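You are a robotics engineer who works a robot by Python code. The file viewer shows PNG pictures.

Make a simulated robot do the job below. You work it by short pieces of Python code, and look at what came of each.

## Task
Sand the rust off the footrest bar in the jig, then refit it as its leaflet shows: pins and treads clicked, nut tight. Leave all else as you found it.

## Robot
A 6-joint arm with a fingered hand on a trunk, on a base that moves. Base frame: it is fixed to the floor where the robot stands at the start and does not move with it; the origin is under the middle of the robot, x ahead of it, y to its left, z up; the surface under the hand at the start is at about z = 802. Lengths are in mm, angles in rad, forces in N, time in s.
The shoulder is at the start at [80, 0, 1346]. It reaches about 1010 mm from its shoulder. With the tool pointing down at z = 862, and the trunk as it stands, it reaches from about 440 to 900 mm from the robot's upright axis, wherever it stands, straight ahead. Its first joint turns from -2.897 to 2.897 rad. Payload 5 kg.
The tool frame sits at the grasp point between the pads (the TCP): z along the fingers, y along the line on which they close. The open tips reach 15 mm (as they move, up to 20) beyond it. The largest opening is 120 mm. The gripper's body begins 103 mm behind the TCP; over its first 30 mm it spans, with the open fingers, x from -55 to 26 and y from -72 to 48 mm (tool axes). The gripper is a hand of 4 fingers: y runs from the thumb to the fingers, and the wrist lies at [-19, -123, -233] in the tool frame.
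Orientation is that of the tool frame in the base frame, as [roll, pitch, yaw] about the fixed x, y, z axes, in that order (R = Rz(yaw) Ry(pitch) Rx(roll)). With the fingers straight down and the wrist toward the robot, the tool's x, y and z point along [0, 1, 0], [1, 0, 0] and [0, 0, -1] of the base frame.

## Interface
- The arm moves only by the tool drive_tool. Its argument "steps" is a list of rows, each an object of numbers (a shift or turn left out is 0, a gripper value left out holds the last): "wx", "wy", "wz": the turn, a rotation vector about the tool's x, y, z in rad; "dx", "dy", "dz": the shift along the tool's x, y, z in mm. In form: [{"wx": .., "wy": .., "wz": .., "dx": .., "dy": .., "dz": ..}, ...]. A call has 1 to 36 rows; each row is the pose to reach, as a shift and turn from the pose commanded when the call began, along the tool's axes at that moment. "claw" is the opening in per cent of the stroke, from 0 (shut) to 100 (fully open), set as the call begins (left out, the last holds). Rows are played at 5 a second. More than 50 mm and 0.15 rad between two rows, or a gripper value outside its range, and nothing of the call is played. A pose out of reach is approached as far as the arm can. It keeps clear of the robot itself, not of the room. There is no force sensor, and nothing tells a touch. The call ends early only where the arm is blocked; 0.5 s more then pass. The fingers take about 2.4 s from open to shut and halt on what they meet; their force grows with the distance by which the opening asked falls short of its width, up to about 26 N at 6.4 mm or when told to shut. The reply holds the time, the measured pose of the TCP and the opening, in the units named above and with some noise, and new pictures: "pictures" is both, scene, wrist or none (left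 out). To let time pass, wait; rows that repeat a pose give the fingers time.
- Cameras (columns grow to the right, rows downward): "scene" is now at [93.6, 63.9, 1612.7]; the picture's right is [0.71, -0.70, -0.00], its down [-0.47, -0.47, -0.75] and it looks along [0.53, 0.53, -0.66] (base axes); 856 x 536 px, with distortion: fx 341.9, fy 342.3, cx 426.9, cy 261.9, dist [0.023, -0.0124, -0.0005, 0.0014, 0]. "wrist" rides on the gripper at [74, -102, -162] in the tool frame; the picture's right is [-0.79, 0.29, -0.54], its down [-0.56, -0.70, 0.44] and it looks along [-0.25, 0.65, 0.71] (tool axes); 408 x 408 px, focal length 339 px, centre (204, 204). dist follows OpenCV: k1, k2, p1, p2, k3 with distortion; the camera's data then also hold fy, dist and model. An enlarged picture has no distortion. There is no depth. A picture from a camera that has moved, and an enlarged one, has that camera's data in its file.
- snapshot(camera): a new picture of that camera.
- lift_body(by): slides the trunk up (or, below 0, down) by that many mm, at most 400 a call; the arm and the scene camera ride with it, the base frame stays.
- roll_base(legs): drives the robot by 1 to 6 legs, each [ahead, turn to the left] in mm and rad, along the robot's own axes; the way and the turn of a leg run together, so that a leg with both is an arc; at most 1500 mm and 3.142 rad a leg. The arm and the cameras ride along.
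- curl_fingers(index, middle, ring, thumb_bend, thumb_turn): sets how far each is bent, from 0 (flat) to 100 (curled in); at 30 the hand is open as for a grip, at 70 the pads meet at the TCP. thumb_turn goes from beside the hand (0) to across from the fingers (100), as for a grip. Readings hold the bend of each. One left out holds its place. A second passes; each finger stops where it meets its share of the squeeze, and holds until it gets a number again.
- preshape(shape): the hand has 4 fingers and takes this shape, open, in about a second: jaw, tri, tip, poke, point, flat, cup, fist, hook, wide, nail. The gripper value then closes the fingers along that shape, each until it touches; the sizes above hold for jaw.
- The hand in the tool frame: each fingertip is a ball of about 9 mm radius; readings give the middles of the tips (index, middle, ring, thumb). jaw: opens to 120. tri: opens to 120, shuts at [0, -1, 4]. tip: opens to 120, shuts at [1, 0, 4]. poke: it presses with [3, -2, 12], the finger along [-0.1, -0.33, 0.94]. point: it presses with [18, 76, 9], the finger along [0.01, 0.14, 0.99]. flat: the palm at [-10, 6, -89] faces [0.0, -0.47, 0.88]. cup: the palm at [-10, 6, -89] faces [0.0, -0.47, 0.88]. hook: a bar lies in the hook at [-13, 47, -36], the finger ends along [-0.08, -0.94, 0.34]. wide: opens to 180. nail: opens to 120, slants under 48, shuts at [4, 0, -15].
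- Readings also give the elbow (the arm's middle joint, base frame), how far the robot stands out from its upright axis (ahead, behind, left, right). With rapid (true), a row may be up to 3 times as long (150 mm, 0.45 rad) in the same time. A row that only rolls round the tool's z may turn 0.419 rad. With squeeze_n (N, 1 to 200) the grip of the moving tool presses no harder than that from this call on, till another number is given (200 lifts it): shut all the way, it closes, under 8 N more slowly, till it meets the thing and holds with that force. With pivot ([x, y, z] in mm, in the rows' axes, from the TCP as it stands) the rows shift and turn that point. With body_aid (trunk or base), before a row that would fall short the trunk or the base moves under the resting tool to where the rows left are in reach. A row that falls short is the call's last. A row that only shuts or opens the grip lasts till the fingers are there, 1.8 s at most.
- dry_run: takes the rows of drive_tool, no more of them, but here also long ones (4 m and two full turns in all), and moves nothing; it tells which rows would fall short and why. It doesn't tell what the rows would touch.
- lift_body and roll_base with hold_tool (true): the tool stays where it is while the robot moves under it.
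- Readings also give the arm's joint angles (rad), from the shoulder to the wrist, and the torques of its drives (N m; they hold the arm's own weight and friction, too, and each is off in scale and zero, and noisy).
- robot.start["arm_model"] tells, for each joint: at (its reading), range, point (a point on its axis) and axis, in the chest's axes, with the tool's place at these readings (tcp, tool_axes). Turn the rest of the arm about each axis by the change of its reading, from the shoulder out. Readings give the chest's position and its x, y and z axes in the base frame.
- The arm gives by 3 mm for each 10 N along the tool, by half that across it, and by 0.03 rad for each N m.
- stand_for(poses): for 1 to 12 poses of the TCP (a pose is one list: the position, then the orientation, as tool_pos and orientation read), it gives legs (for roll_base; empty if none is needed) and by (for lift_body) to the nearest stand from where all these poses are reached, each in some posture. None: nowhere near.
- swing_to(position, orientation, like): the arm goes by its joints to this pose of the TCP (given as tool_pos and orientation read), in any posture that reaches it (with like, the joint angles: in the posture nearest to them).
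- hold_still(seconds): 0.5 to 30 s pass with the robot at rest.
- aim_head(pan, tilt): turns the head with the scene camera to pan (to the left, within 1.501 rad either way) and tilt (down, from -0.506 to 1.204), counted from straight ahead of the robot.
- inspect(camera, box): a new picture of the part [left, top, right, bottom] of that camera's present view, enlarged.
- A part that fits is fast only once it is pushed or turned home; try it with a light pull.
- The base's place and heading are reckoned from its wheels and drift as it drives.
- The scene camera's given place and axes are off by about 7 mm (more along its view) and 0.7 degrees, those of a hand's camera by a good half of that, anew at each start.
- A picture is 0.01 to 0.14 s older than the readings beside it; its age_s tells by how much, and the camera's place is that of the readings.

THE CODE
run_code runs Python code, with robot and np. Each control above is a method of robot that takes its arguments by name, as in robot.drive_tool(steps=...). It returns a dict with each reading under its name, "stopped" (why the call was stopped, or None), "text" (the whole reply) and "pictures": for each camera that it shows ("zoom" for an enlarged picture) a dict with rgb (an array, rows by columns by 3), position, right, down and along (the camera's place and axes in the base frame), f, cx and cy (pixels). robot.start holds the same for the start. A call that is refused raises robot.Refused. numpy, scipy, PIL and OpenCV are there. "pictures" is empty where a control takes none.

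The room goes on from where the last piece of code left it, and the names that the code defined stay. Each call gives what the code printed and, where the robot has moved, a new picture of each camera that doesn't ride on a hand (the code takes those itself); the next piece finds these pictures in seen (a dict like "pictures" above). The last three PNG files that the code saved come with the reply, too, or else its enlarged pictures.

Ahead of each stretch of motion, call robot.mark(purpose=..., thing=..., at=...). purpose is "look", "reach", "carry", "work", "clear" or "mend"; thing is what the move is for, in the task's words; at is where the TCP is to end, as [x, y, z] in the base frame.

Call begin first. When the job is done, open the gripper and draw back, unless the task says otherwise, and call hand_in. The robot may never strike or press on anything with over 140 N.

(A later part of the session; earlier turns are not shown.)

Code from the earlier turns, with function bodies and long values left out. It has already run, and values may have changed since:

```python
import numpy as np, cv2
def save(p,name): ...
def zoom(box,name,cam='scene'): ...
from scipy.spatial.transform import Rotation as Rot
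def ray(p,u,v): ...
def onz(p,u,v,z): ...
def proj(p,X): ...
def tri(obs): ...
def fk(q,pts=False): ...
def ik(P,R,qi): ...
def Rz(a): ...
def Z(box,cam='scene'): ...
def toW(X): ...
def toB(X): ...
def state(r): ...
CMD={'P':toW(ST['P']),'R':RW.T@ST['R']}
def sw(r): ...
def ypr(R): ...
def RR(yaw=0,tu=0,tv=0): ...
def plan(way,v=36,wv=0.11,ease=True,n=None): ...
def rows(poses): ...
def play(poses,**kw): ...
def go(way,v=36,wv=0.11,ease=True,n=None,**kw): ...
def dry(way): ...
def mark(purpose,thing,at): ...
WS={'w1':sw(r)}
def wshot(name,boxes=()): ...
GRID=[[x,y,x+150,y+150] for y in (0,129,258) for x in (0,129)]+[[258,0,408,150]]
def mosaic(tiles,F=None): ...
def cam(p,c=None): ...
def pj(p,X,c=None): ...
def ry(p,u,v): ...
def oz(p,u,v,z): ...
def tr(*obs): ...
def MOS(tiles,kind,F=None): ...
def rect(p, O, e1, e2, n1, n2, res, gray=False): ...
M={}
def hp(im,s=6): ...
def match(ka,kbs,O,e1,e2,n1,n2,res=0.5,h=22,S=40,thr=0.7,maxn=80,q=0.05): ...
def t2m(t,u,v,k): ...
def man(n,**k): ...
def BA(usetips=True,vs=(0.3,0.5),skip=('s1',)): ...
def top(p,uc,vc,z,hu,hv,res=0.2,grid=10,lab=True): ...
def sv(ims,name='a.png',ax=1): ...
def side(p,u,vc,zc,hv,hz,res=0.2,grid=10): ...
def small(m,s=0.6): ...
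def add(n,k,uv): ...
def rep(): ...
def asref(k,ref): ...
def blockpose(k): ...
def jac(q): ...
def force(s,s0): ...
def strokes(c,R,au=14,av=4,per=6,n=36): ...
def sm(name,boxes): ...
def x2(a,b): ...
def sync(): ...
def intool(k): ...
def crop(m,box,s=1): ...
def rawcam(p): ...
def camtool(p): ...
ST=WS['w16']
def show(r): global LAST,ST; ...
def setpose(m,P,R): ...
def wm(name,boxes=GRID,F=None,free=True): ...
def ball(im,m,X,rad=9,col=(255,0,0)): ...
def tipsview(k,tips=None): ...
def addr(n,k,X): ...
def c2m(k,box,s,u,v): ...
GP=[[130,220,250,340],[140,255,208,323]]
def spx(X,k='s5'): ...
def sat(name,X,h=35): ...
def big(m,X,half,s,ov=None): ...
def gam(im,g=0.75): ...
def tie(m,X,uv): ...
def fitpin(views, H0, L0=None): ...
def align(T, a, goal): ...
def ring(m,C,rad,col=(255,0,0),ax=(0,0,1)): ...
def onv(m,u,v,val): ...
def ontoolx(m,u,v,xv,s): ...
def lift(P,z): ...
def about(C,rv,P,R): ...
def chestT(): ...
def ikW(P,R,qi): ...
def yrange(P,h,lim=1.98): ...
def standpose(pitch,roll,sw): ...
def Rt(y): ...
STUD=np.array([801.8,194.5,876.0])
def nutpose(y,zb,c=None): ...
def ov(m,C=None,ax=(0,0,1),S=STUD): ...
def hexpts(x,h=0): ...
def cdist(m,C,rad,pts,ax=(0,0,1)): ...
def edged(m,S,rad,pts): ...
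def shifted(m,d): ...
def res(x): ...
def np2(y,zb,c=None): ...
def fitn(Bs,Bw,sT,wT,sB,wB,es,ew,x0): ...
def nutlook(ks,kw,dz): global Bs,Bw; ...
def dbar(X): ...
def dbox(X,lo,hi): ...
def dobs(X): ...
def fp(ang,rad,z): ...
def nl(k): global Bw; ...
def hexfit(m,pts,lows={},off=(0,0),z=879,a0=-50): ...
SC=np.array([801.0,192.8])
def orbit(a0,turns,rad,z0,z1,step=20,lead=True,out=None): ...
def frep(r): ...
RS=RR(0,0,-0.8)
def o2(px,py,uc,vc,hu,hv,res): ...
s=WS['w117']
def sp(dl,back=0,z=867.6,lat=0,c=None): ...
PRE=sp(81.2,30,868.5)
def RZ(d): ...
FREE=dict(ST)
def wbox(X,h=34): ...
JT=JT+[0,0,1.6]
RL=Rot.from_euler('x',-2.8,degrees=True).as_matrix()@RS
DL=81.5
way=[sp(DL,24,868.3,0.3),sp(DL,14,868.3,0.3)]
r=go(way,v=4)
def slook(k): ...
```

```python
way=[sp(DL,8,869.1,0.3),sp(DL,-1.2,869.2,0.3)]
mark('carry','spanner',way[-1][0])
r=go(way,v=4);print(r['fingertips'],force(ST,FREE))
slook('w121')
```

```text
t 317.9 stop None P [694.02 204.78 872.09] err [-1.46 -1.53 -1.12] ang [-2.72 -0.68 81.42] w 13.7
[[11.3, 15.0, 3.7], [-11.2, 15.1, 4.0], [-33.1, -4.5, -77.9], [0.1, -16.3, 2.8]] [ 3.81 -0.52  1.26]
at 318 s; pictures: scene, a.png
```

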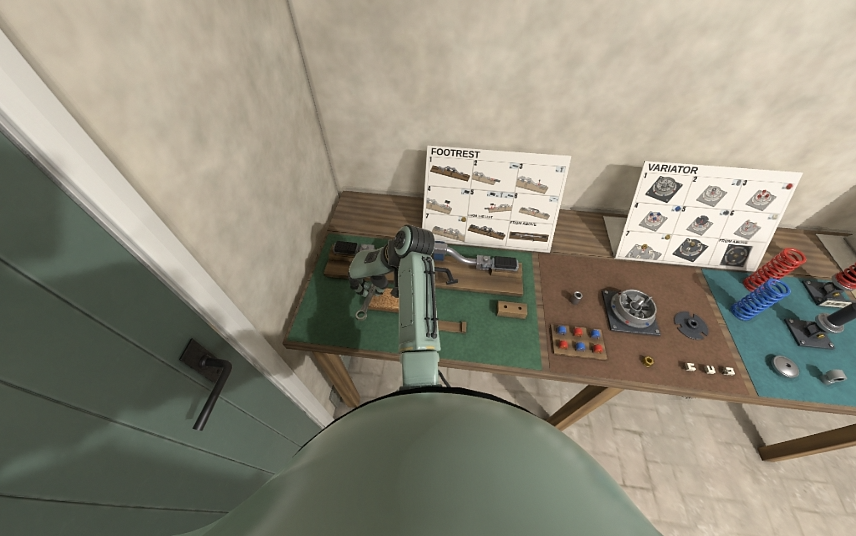

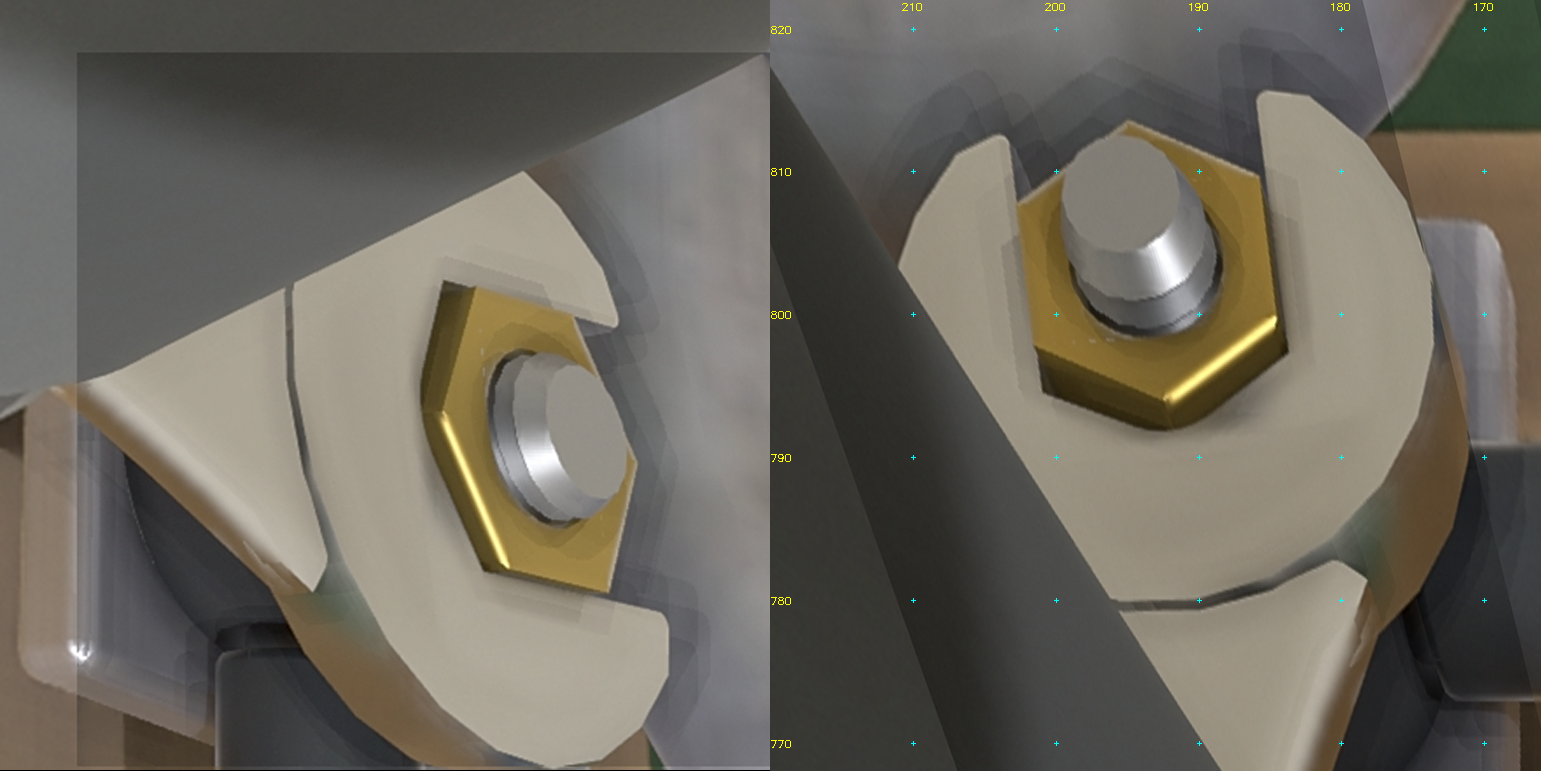

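```python
C2=SC+0.5*np.array([np.cos(np.radians(7)),np.sin(np.radians(7))])+0.3*np.array([-0.12,0.99])
def turn(d0,d1,step=2.5,back=-0.7):
    n=max(1,int(round(abs(d0-d1)/step)));ps=[sp(d,back,869.2,0,C2) for d in np.linspace(d0,d1,n+1)[1:]]
    mark('work','nut',ps[-1][0]);r=play(ps)
    print(r['fingertips'],'err tool',ST['R'].T@(ST['P']-CMD['P']),'F tool',ST['R'].T@force(ST,FREE),'tq',np.round(ST['tq'],2));return r
print(np.round(ST['tq'],2))
r=turn(DL,DL-15)
slook('w122')
```

```text
[ 1.19 22.99  0.55 10.61  1.09  1.65 -0.17]
t 319.4 stop None P [700.99 231.44 873.07] err [-1.51 -1.85 -0.14] ang [-2.59 -0.91 66.84] w 13.6
[[10.8, 13.4, 4.2], [-11.2, 15.1, 4.0], [-33.1, -4.5, -77.9], [0.5, -15.6, 2.7]] err tool [ 0.66 -2.3   0.07] F tool [-5.89  1.56 -0.1 ] tq [ 1.77 22.08  0.48 11.65  0.49  2.19 -0.18]
at 319 s; pictures: scene, a.png
```

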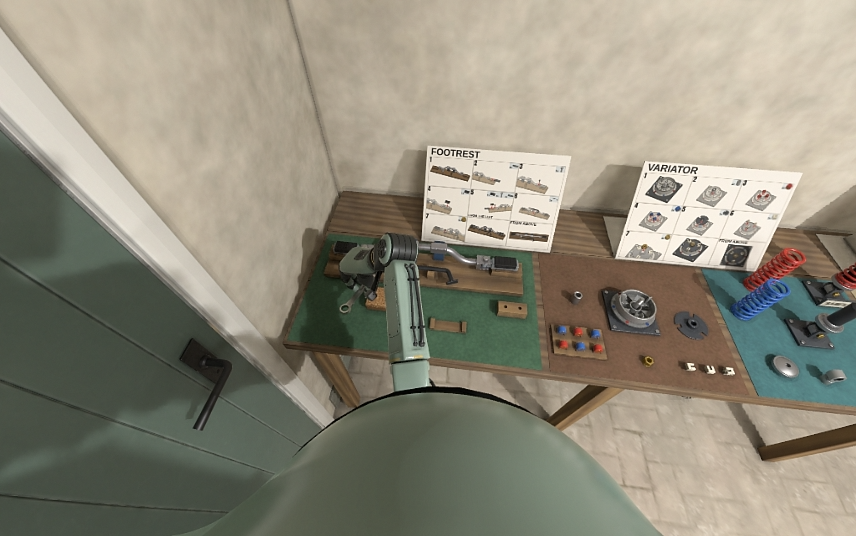

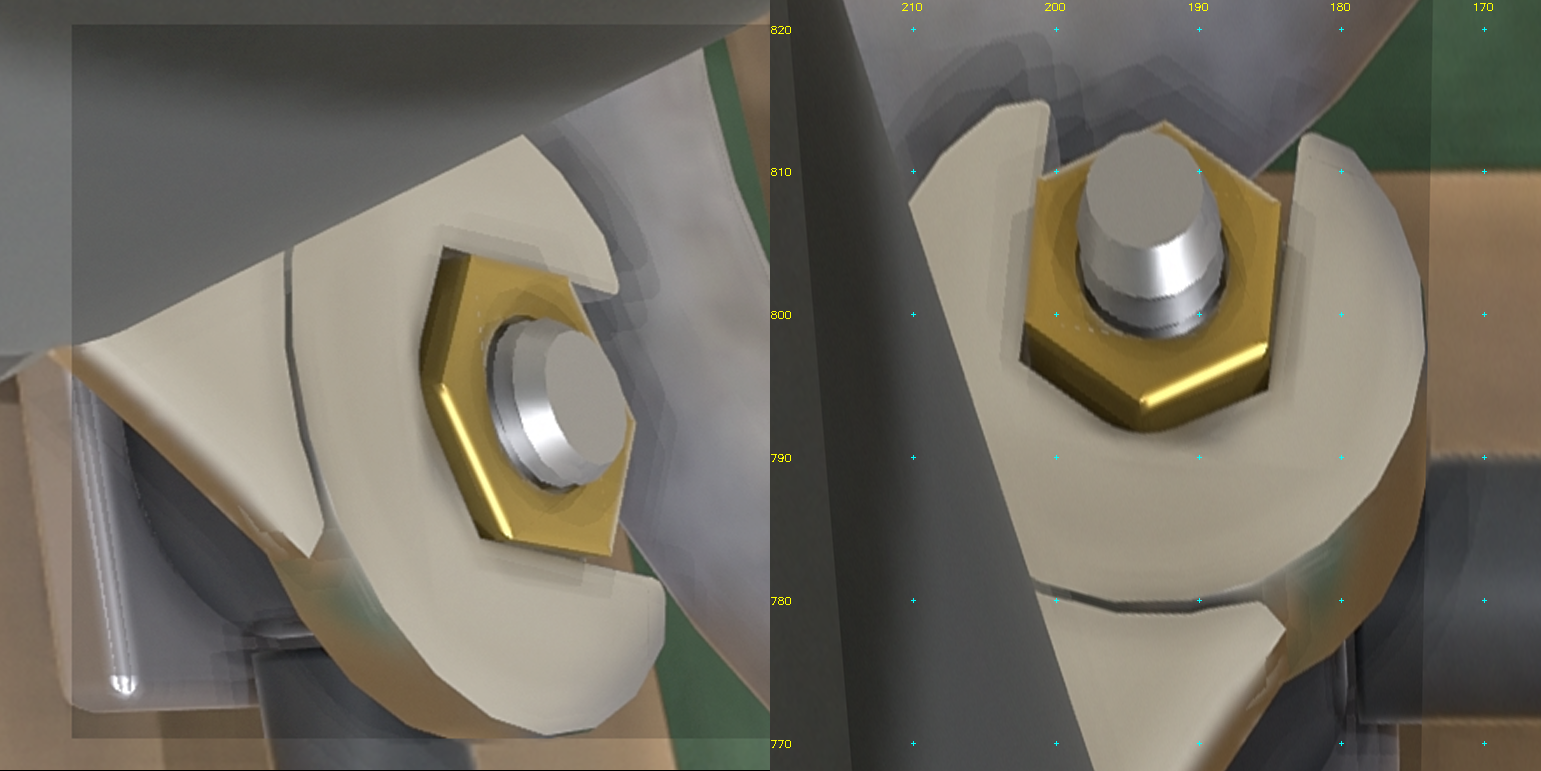

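```python
r=turn(DL-15,DL-30)
slook('w123')
```

```text
t 320.9 stop None P [714.04 256.47 873.5 ] err [-2.21 -1.07  0.28] ang [-2.81 -0.58 51.65] w 13.6
[[10.8, 13.4, 4.2], [-11.2, 15.1, 4.0], [-33.1, -4.5, -77.9], [-0.6, -15.6, 2.8]] err tool [ 1.06 -2.21 -0.36] F tool [-6.06  3.4   0.25] tq [ 1.72 21.81  0.73 11.86 -0.03  2.28 -0.1 ]
at 321 s; pictures: scene, a.png
```

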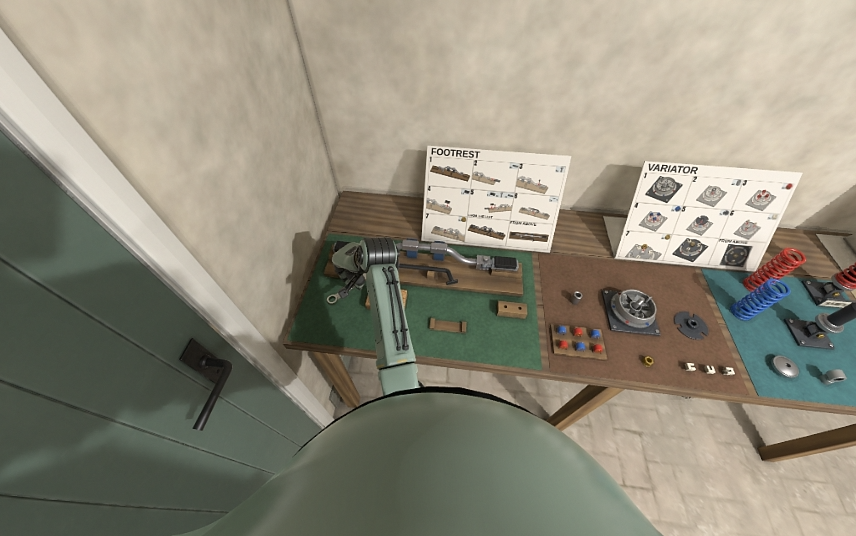

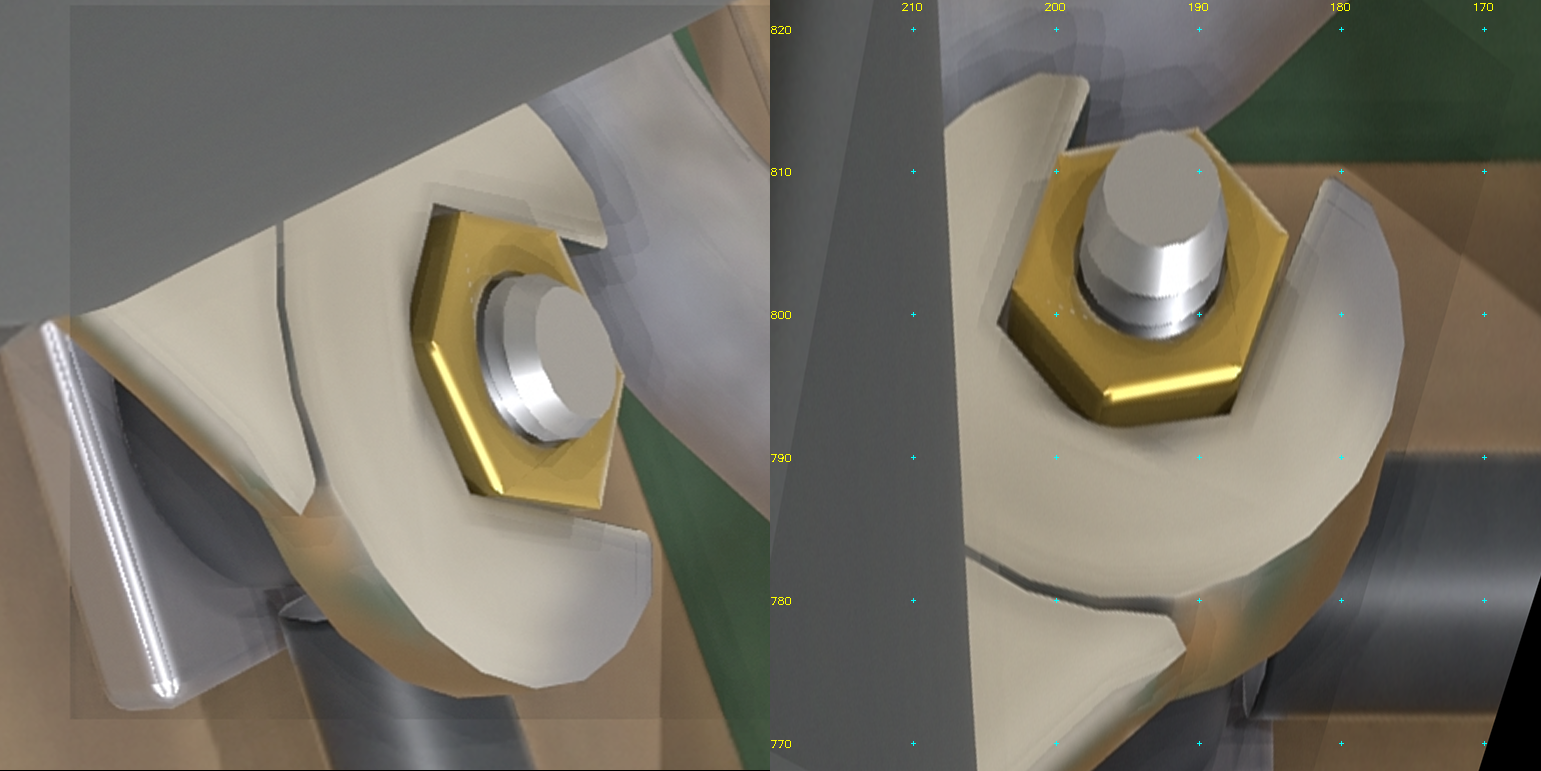

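```python
r=turn(DL-30,DL-50,step=3)
slook('w124')
```

```text
t 322.8 stop None P [739.5  282.57 873.43] err [-3.91 -0.23  0.22] ang [-2.88 -0.64 31.98] w 13.1
[[10.8, 13.4, 4.2], [-11.2, 15.1, 4.0], [-33.1, -4.5, -77.9], [-0.6, -15.6, 2.8]] err tool [ 1.86 -3.44 -0.35] F tool [-6.1   7.23 -0.45] tq [ 2.45 24.61  0.86 11.63 -0.56  2.61 -0.07]
at 323 s; pictures: scene, a.png
```

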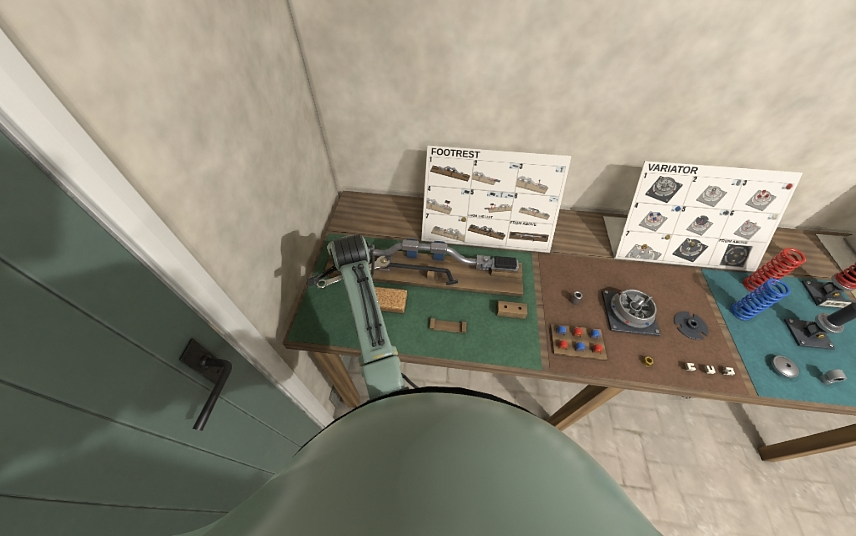

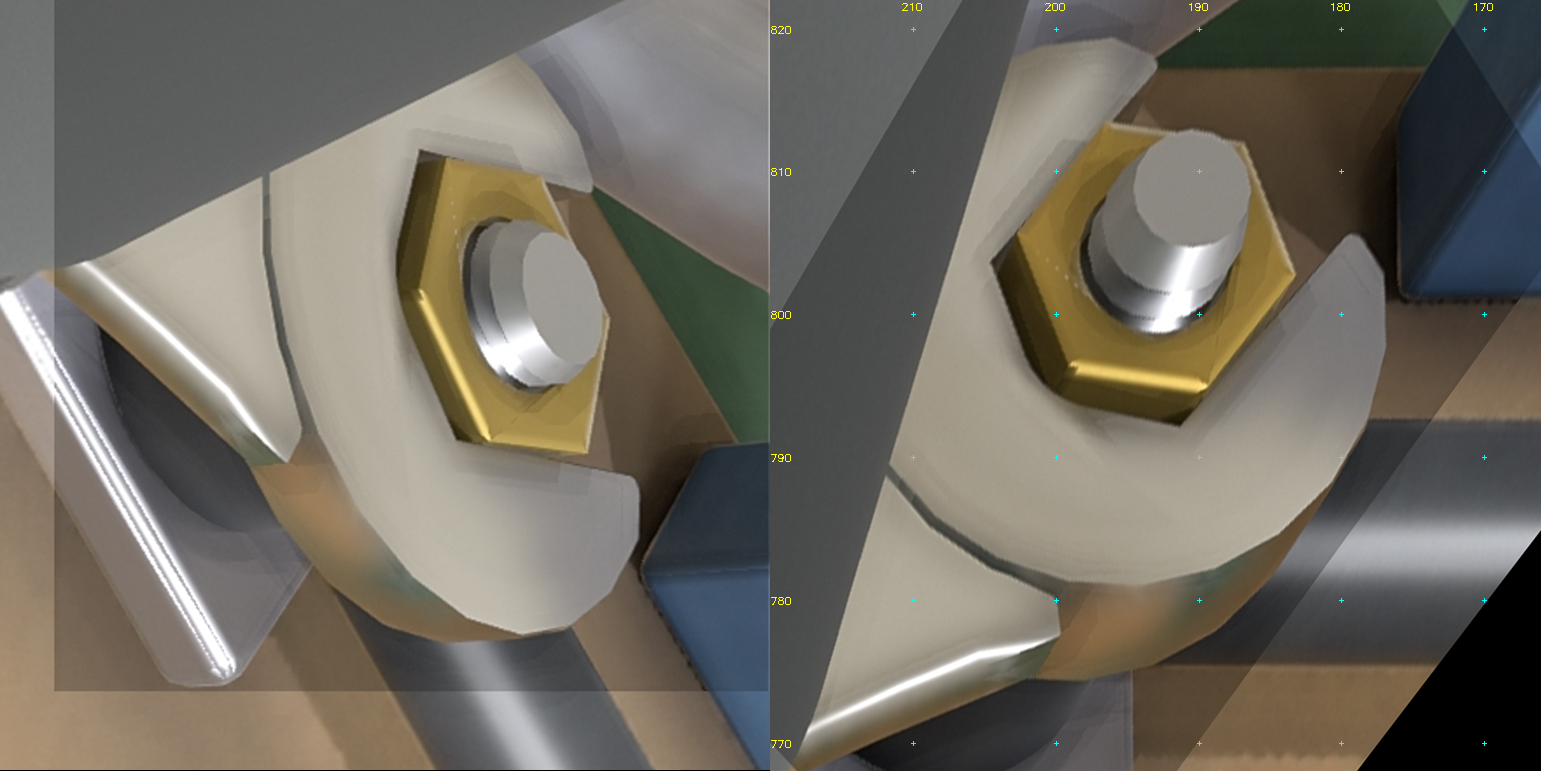

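```python
print(toW(np.array(LAST['elbow'])))
r=turn(DL-50,DL-62,step=2)
slook('w125')
```

```text
[ 335.85   61.81 1046.9 ]
t 324.3 stop None P [759.66 293.35 872.88] err [-3.66  0.44 -0.33] ang [-2.76 -0.95 19.9 ] w 13.3
[[10.8, 13.4, 4.2], [-12.5, 13.0, 3.7], [-33.1, -4.5, -77.9], [-0.6, -15.6, 2.8]] err tool [ 1.67 -3.3   0.19] F tool [-5.57  9.38 -2.03] tq [ 2.54 25.37  0.8  12.42 -1.35  2.89  0.12]
at 324 s; pictures: scene, a.png
```

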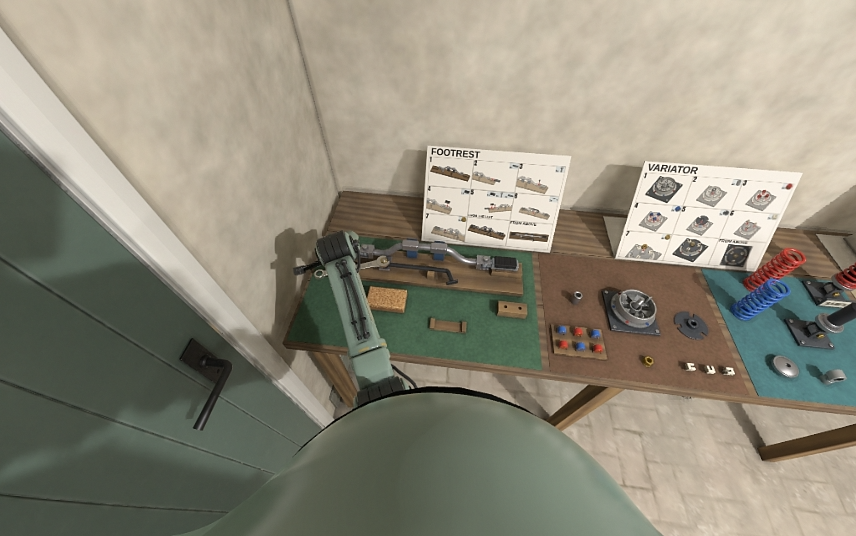

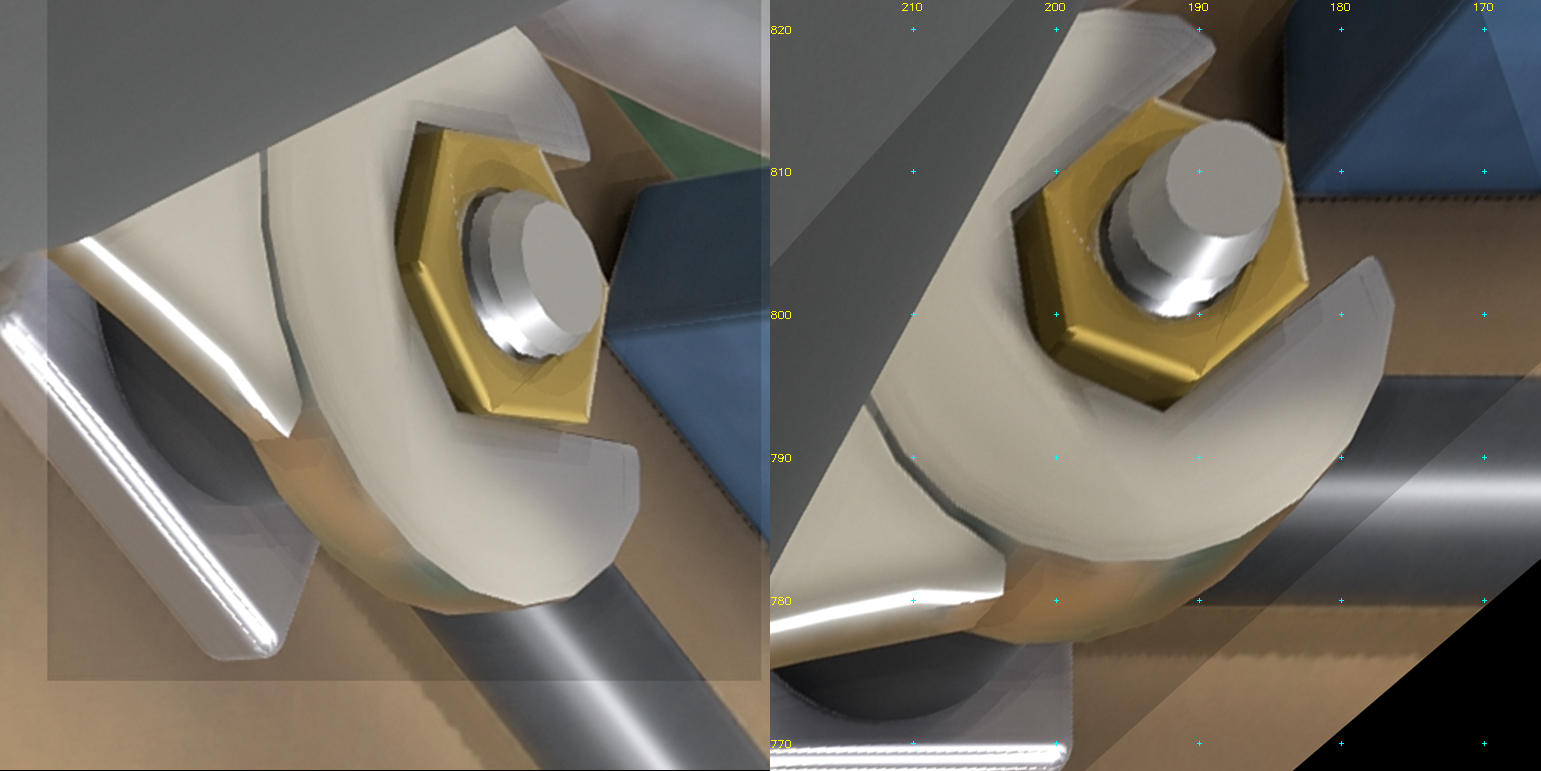

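```python
print(dry([sp(DL-72,-0.7,869.2,0,C2)])[:40])
r=turn(DL-62,DL-72,step=2)
slook('w126')
```

```text
every row is in reach
fingertips at the 
t 325.7 stop None P [777.43 298.58 872.99] err [-3.79  0.56 -0.22] ang [-2.68 -0.55  9.73] w 12.5
[[10.8, 12.1, 2.8], [-12.5, 13.0, 3.7], [-33.1, -4.5, -77.9], [-0.6, -17.0, 3.7]] err tool [ 1.2  -3.64  0.13] F tool [-5.15 10.21 -4.28] tq [ 2.98 27.86  0.71 12.14 -1.95  2.87  0.1 ]
at 326 s; pictures: scene, a.png
```

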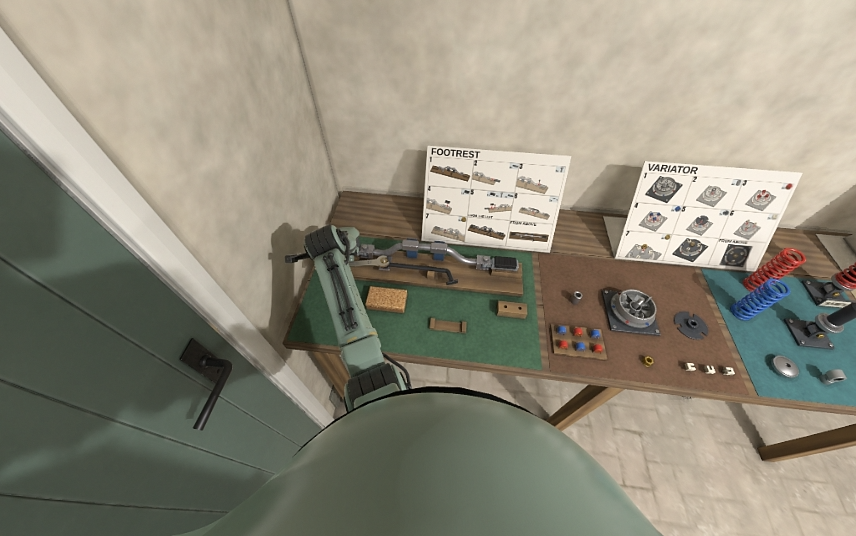

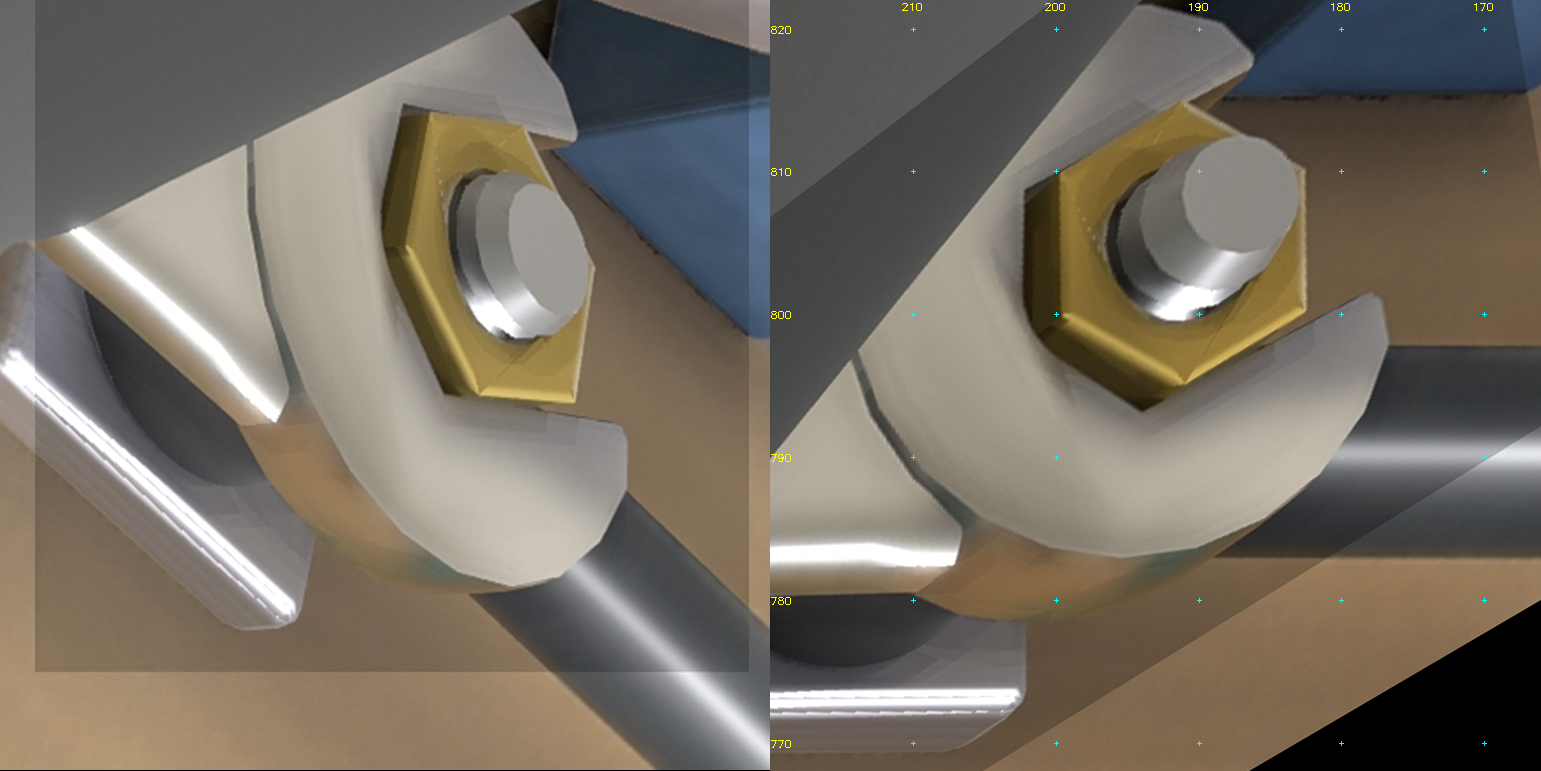

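```python
way=[sp(14.3,-0.5,869.2,0,C2),sp(14.6,10,869.3,0,C2),sp(16,24,869.6,0,C2),sp(30,28,870,0,C2),sp(45,28,870,0,C2),sp(60,28,870,0,C2),sp(74.8,25,869.6,0,C2)]
print(dry(way)[:30])
ps=[sp(12,-0.6,869.2,0,C2),sp(14.3,-0.5,869.2,0,C2),sp(14.5,2,869.2,0,C2),sp(14.6,8,869.3,0,C2),sp(14.6,15,869.4,0,C2),sp(15.5,22,869.6,0,C2),sp(18.5,26.5,869.8,0,C2)]
ps+=[sp(d,28,870,0,C2) for d in (24,31,38,45,52,59,65,70,73)]+[sp(74.8,26,869.8,0,C2),sp(74.8,24,869.6,0,C2)]
mark('carry','spanner',ps[-1][0])
r=play(ps);FREE=dict(ST);print(r['fingertips'])
wm('w127',[wbox(STUD-[15,0,8],60),wbox(STUD-[0,0,8]),wbox(STUD-[25,0,8])])
sv([top(M['w127'],788,193,871.9,32,27,0.07),top(intool('w127'),2.7,-107,-5.6,22,22,0.06)],'a.png')
```

```text
every row is in reach
fingerti
t 329.6 stop None P [673.16 216.66 874.39] err [ 0.13 -1.93  0.78] ang [-2.56 -0.85 74.89] w 12.2
[[11.4, 14.1, 4.6], [-12.5, 13.0, 3.7], [-33.1, -4.5, -77.9], [0.4, -14.9, 3.3]]
at 330 s; pictures: scene, a.png
```

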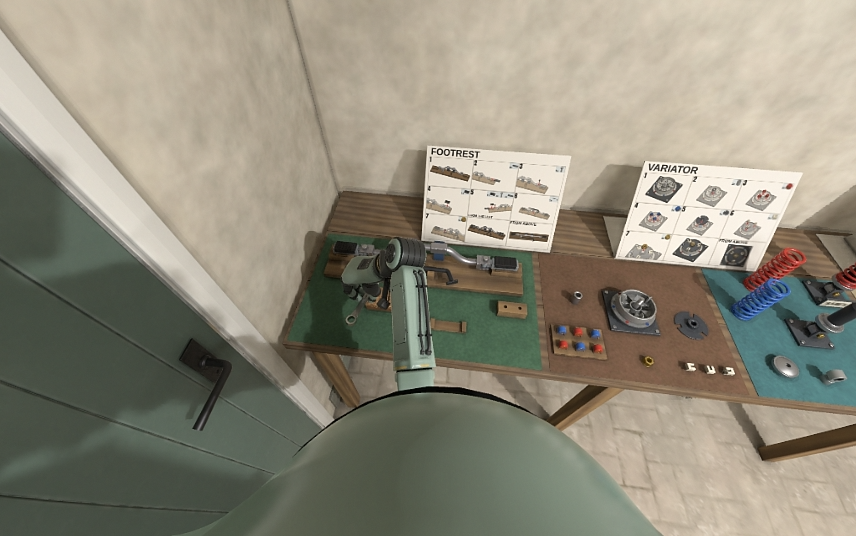

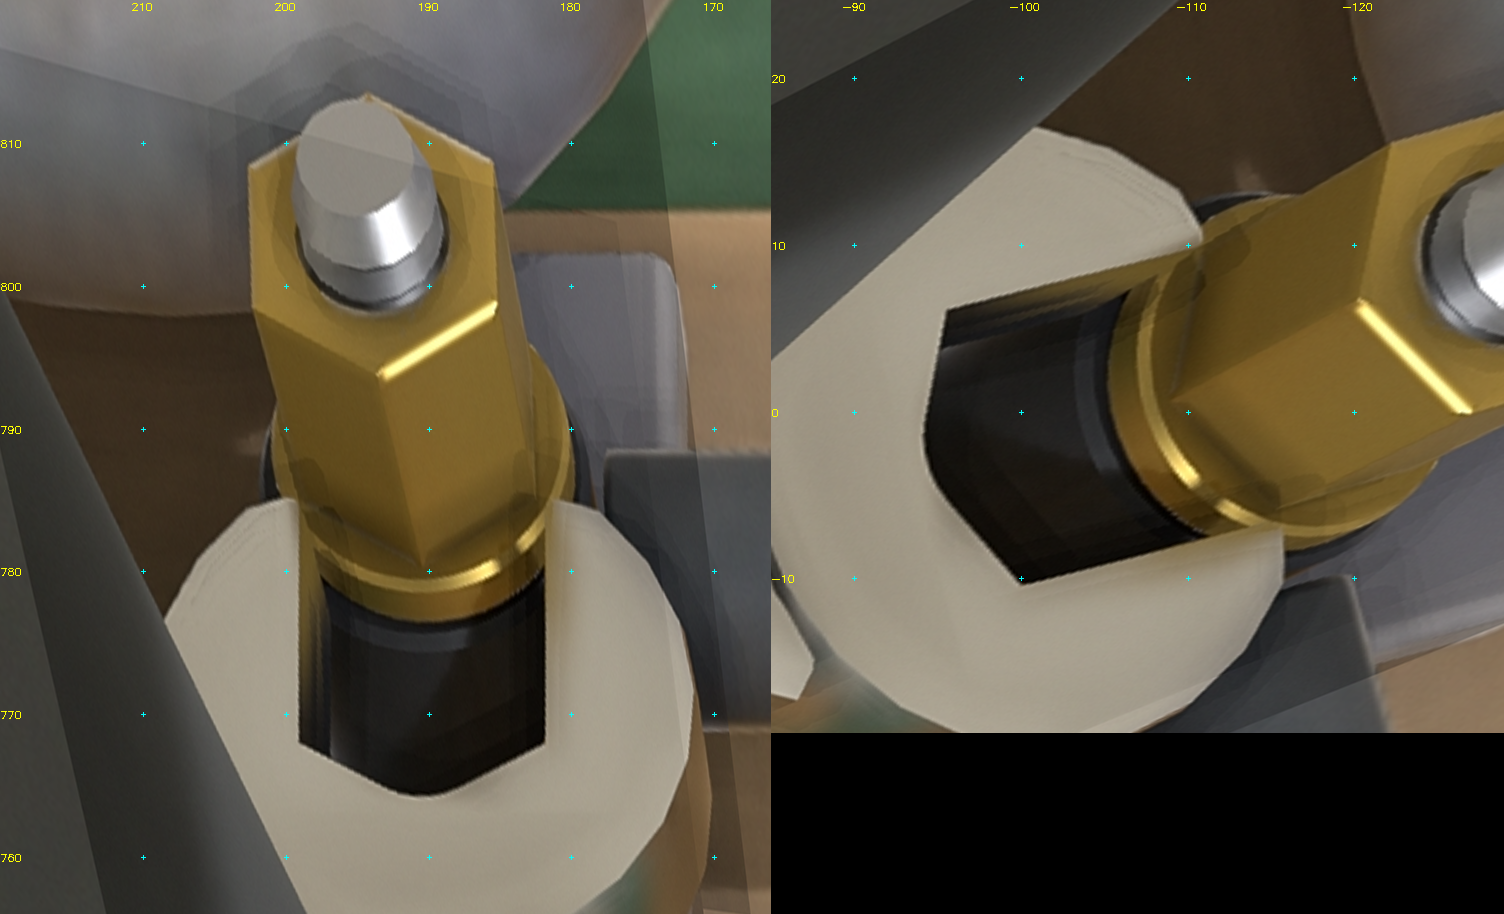

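```python
wm('w128',GRID+GP)
sv([top(intool(k),0,40,0,25,60,0.08) for k in ('w117','w128')],'a.png',ax=0)
```

```text
at 330 s; pictures: a.png
```

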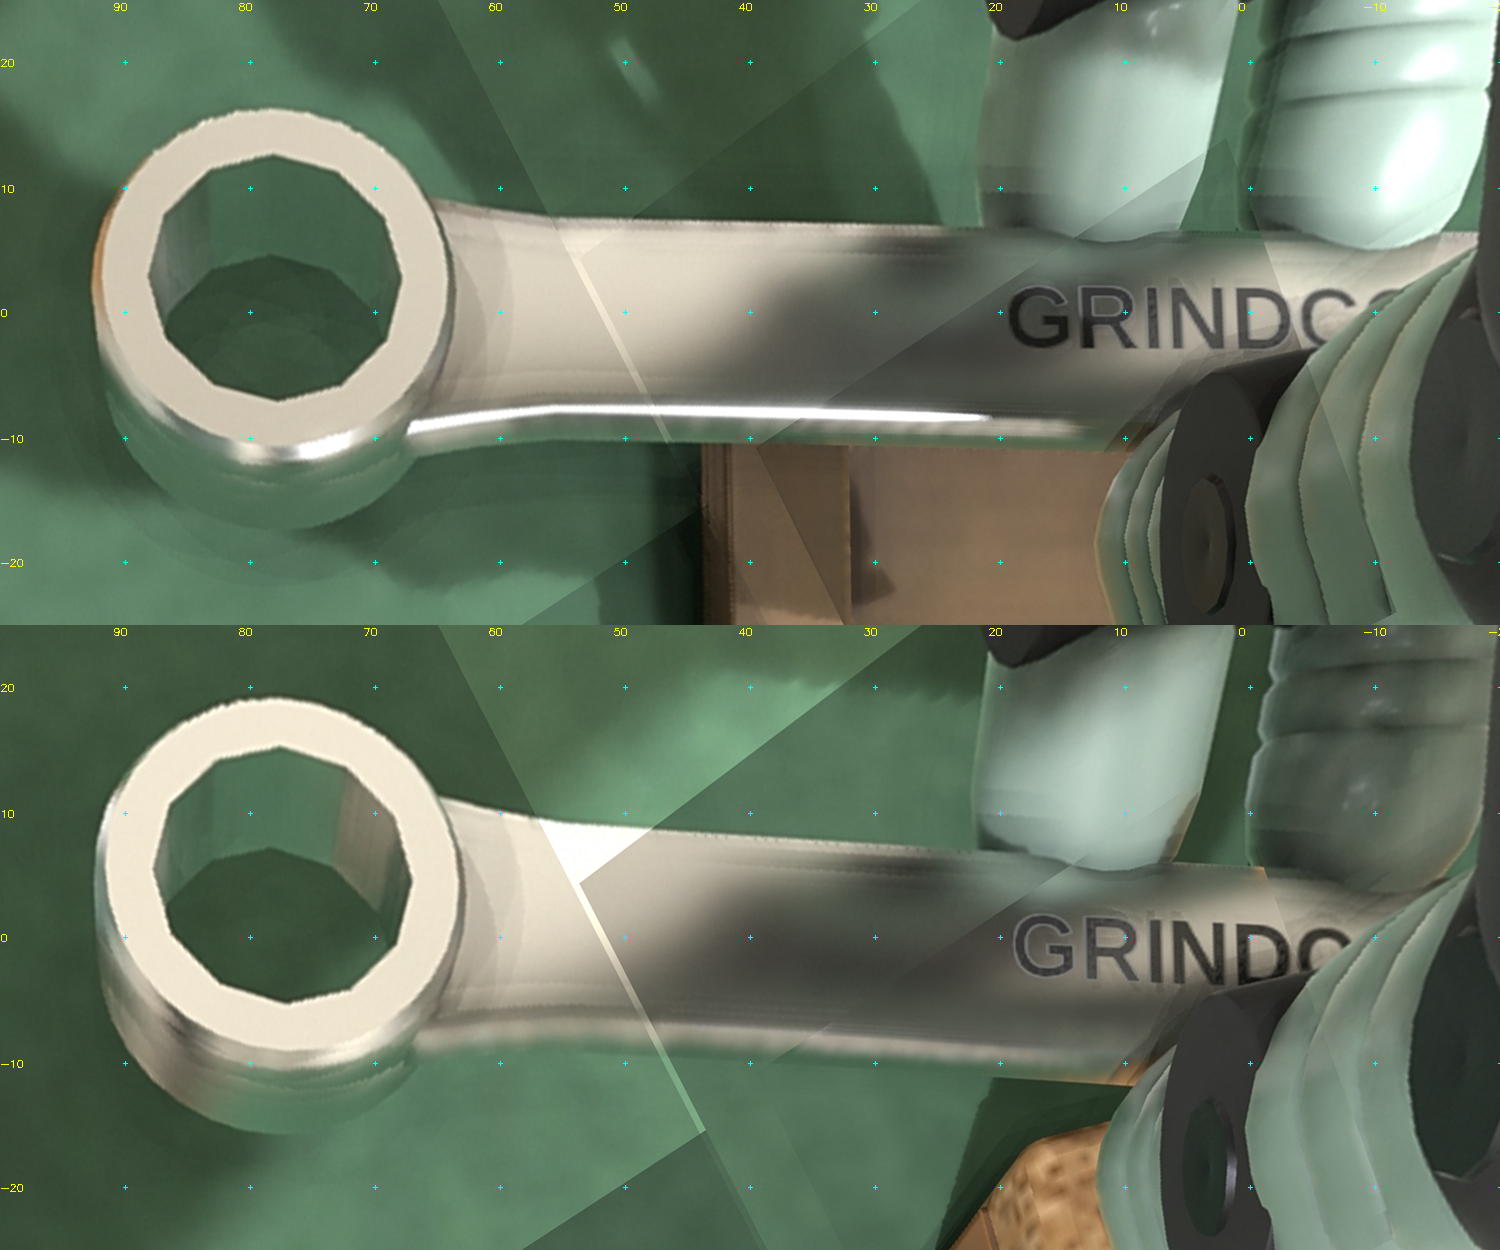

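```python
JT=np.array([-107.0,1.75,14.05]);RL=Rot.from_euler('x',-5.6,degrees=True).as_matrix()@RS
D2=76.8
way=[sp(D2,21,869.2,0.25,C2),sp(D2,14,869.2,0.25,C2)]
mark('carry','spanner',way[-1][0])
r=go(way,v=4,wv=0.03);print(r['fingertips'],force(ST,FREE))
slook('w129')
```

```text
t 331.1 stop None P [681.81 213.76 873.81] err [-0.2  -1.89  1.1 ] ang [-5.56 -0.63 77.08] w 12.2
[[11.4, 14.1, 4.6], [-12.5, 13.0, 3.7], [-33.1, -4.5, -77.9], [0.4, -14.9, 3.3]] [-0.06 -0.84  0.56]
at 331 s; pictures: scene, a.png
```

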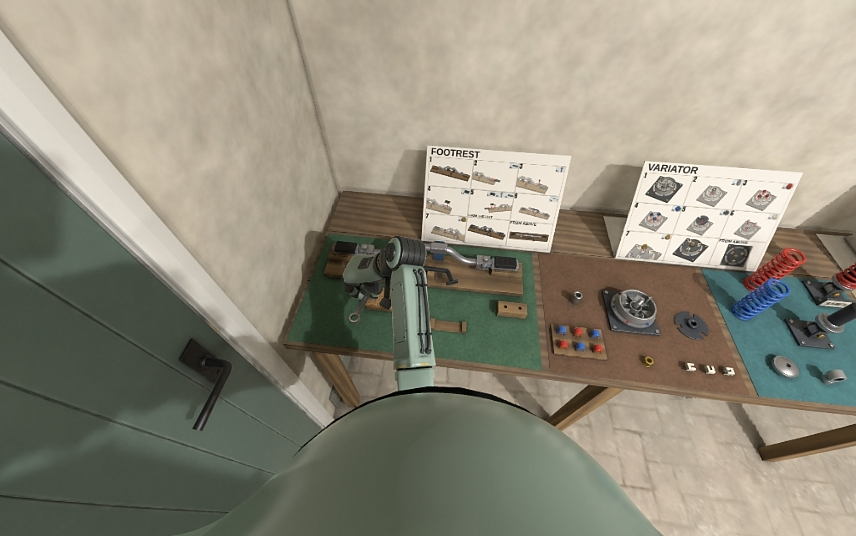

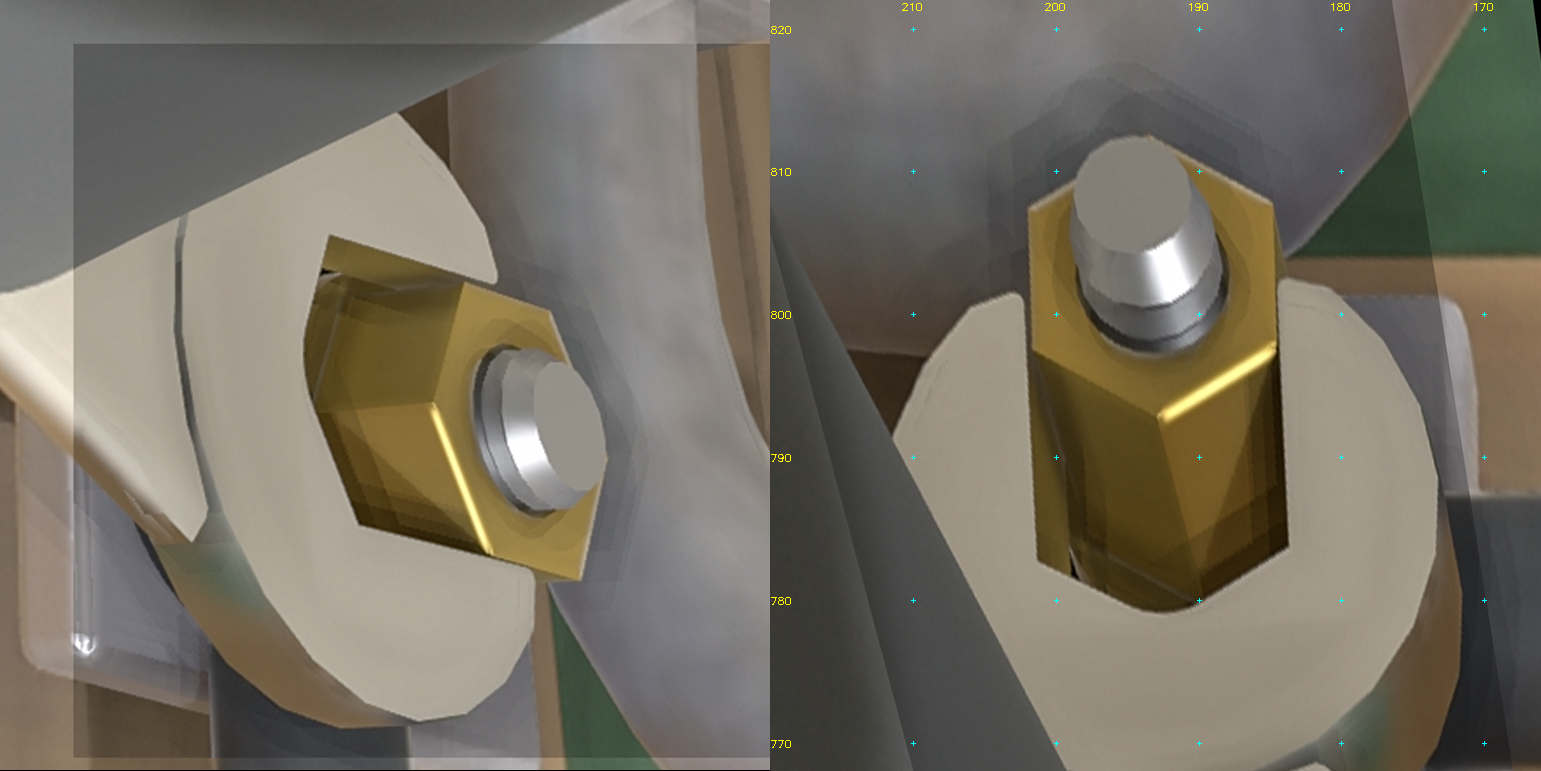

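```python
ZJ=868.5
way=[sp(D2,7,868.8,0.25,C2),sp(D2,-0.7,ZJ,0.2,C2)]
mark('carry','spanner',way[-1][0])
r=go(way,v=5);print(r['fingertips'],force(ST,FREE));F2=dict(ST)
wm('w130',[wbox(STUD-[3,0,8])]);A0=top(M['w130'],800,193,871.9,22,22,0.06)
def turn(d0,d1,step=2.5,back=-0.7):
    n=max(1,int(round(abs(d0-d1)/step)));ps=[sp(d,back,ZJ,0,C2) for d in np.linspace(d0,d1,n+1)[1:]]
    mark('work','nut',ps[-1][0]);r=play(ps)
    print(r['fingertips'],'err tool',ST['R'].T@(ST['P']-CMD['P']),'F tool',ST['R'].T@force(ST,FREE),'tq',np.round(ST['tq'],2));return r
sv(A0,'a.png')
```

```text
t 332.5 stop None P [695.9  215.45 871.8 ] err [-0.8  -0.66 -0.21] ang [-5.52 -0.59 77.11] w 12.2
[[11.4, 14.1, 4.6], [-12.5, 13.0, 3.7], [-33.1, -4.5, -77.9], [0.4, -14.9, 3.3]] [ 2.9  -0.96  1.37]
at 333 s; pictures: scene, a.png
```

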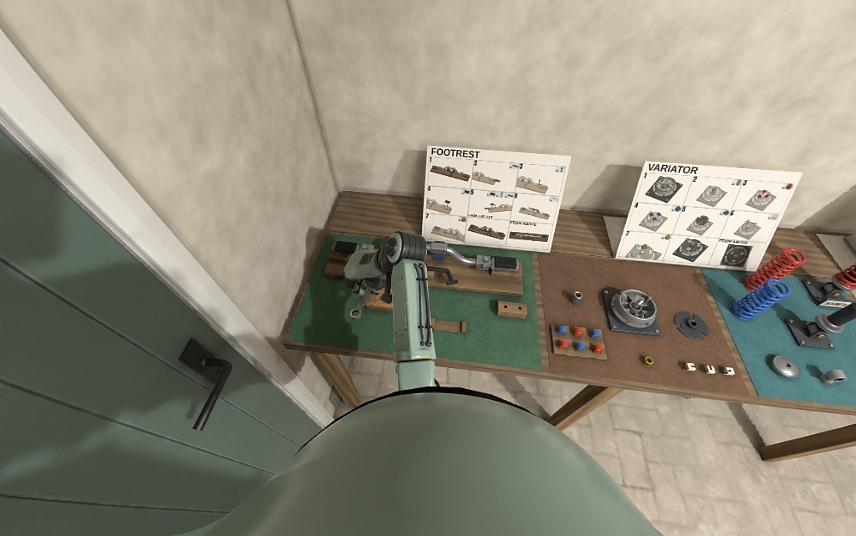

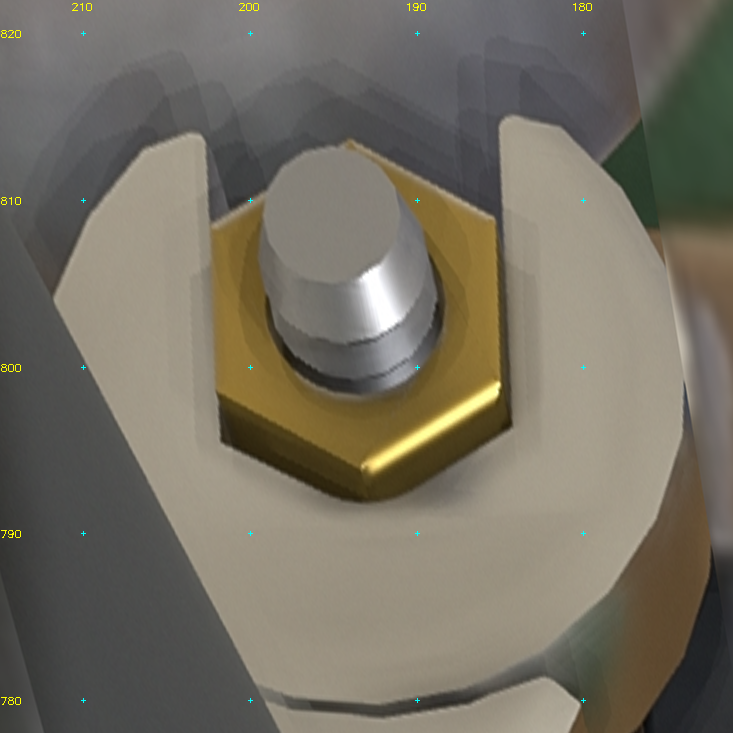

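```python
r=turn(D2,D2-18,step=2.5)
slook('w131')
```

```text
t 334.2 stop None P [704.68 242.91 871.03] err [-4.18 -4.26 -0.99] ang [-5.74 -0.29 59.16] w 12.3
[[12.2, 12.1, 3.6], [-11.9, 13.3, 3.6], [-33.1, -4.5, -77.9], [-0.9, -18.7, 2.3]] err tool [ 1.5  -5.81  0.81] F tool [-5.18 12.24  1.06] tq [-2.01 24.28  1.04 12.63  1.89  3.95  0.08]
at 334 s; pictures: scene, a.png
```

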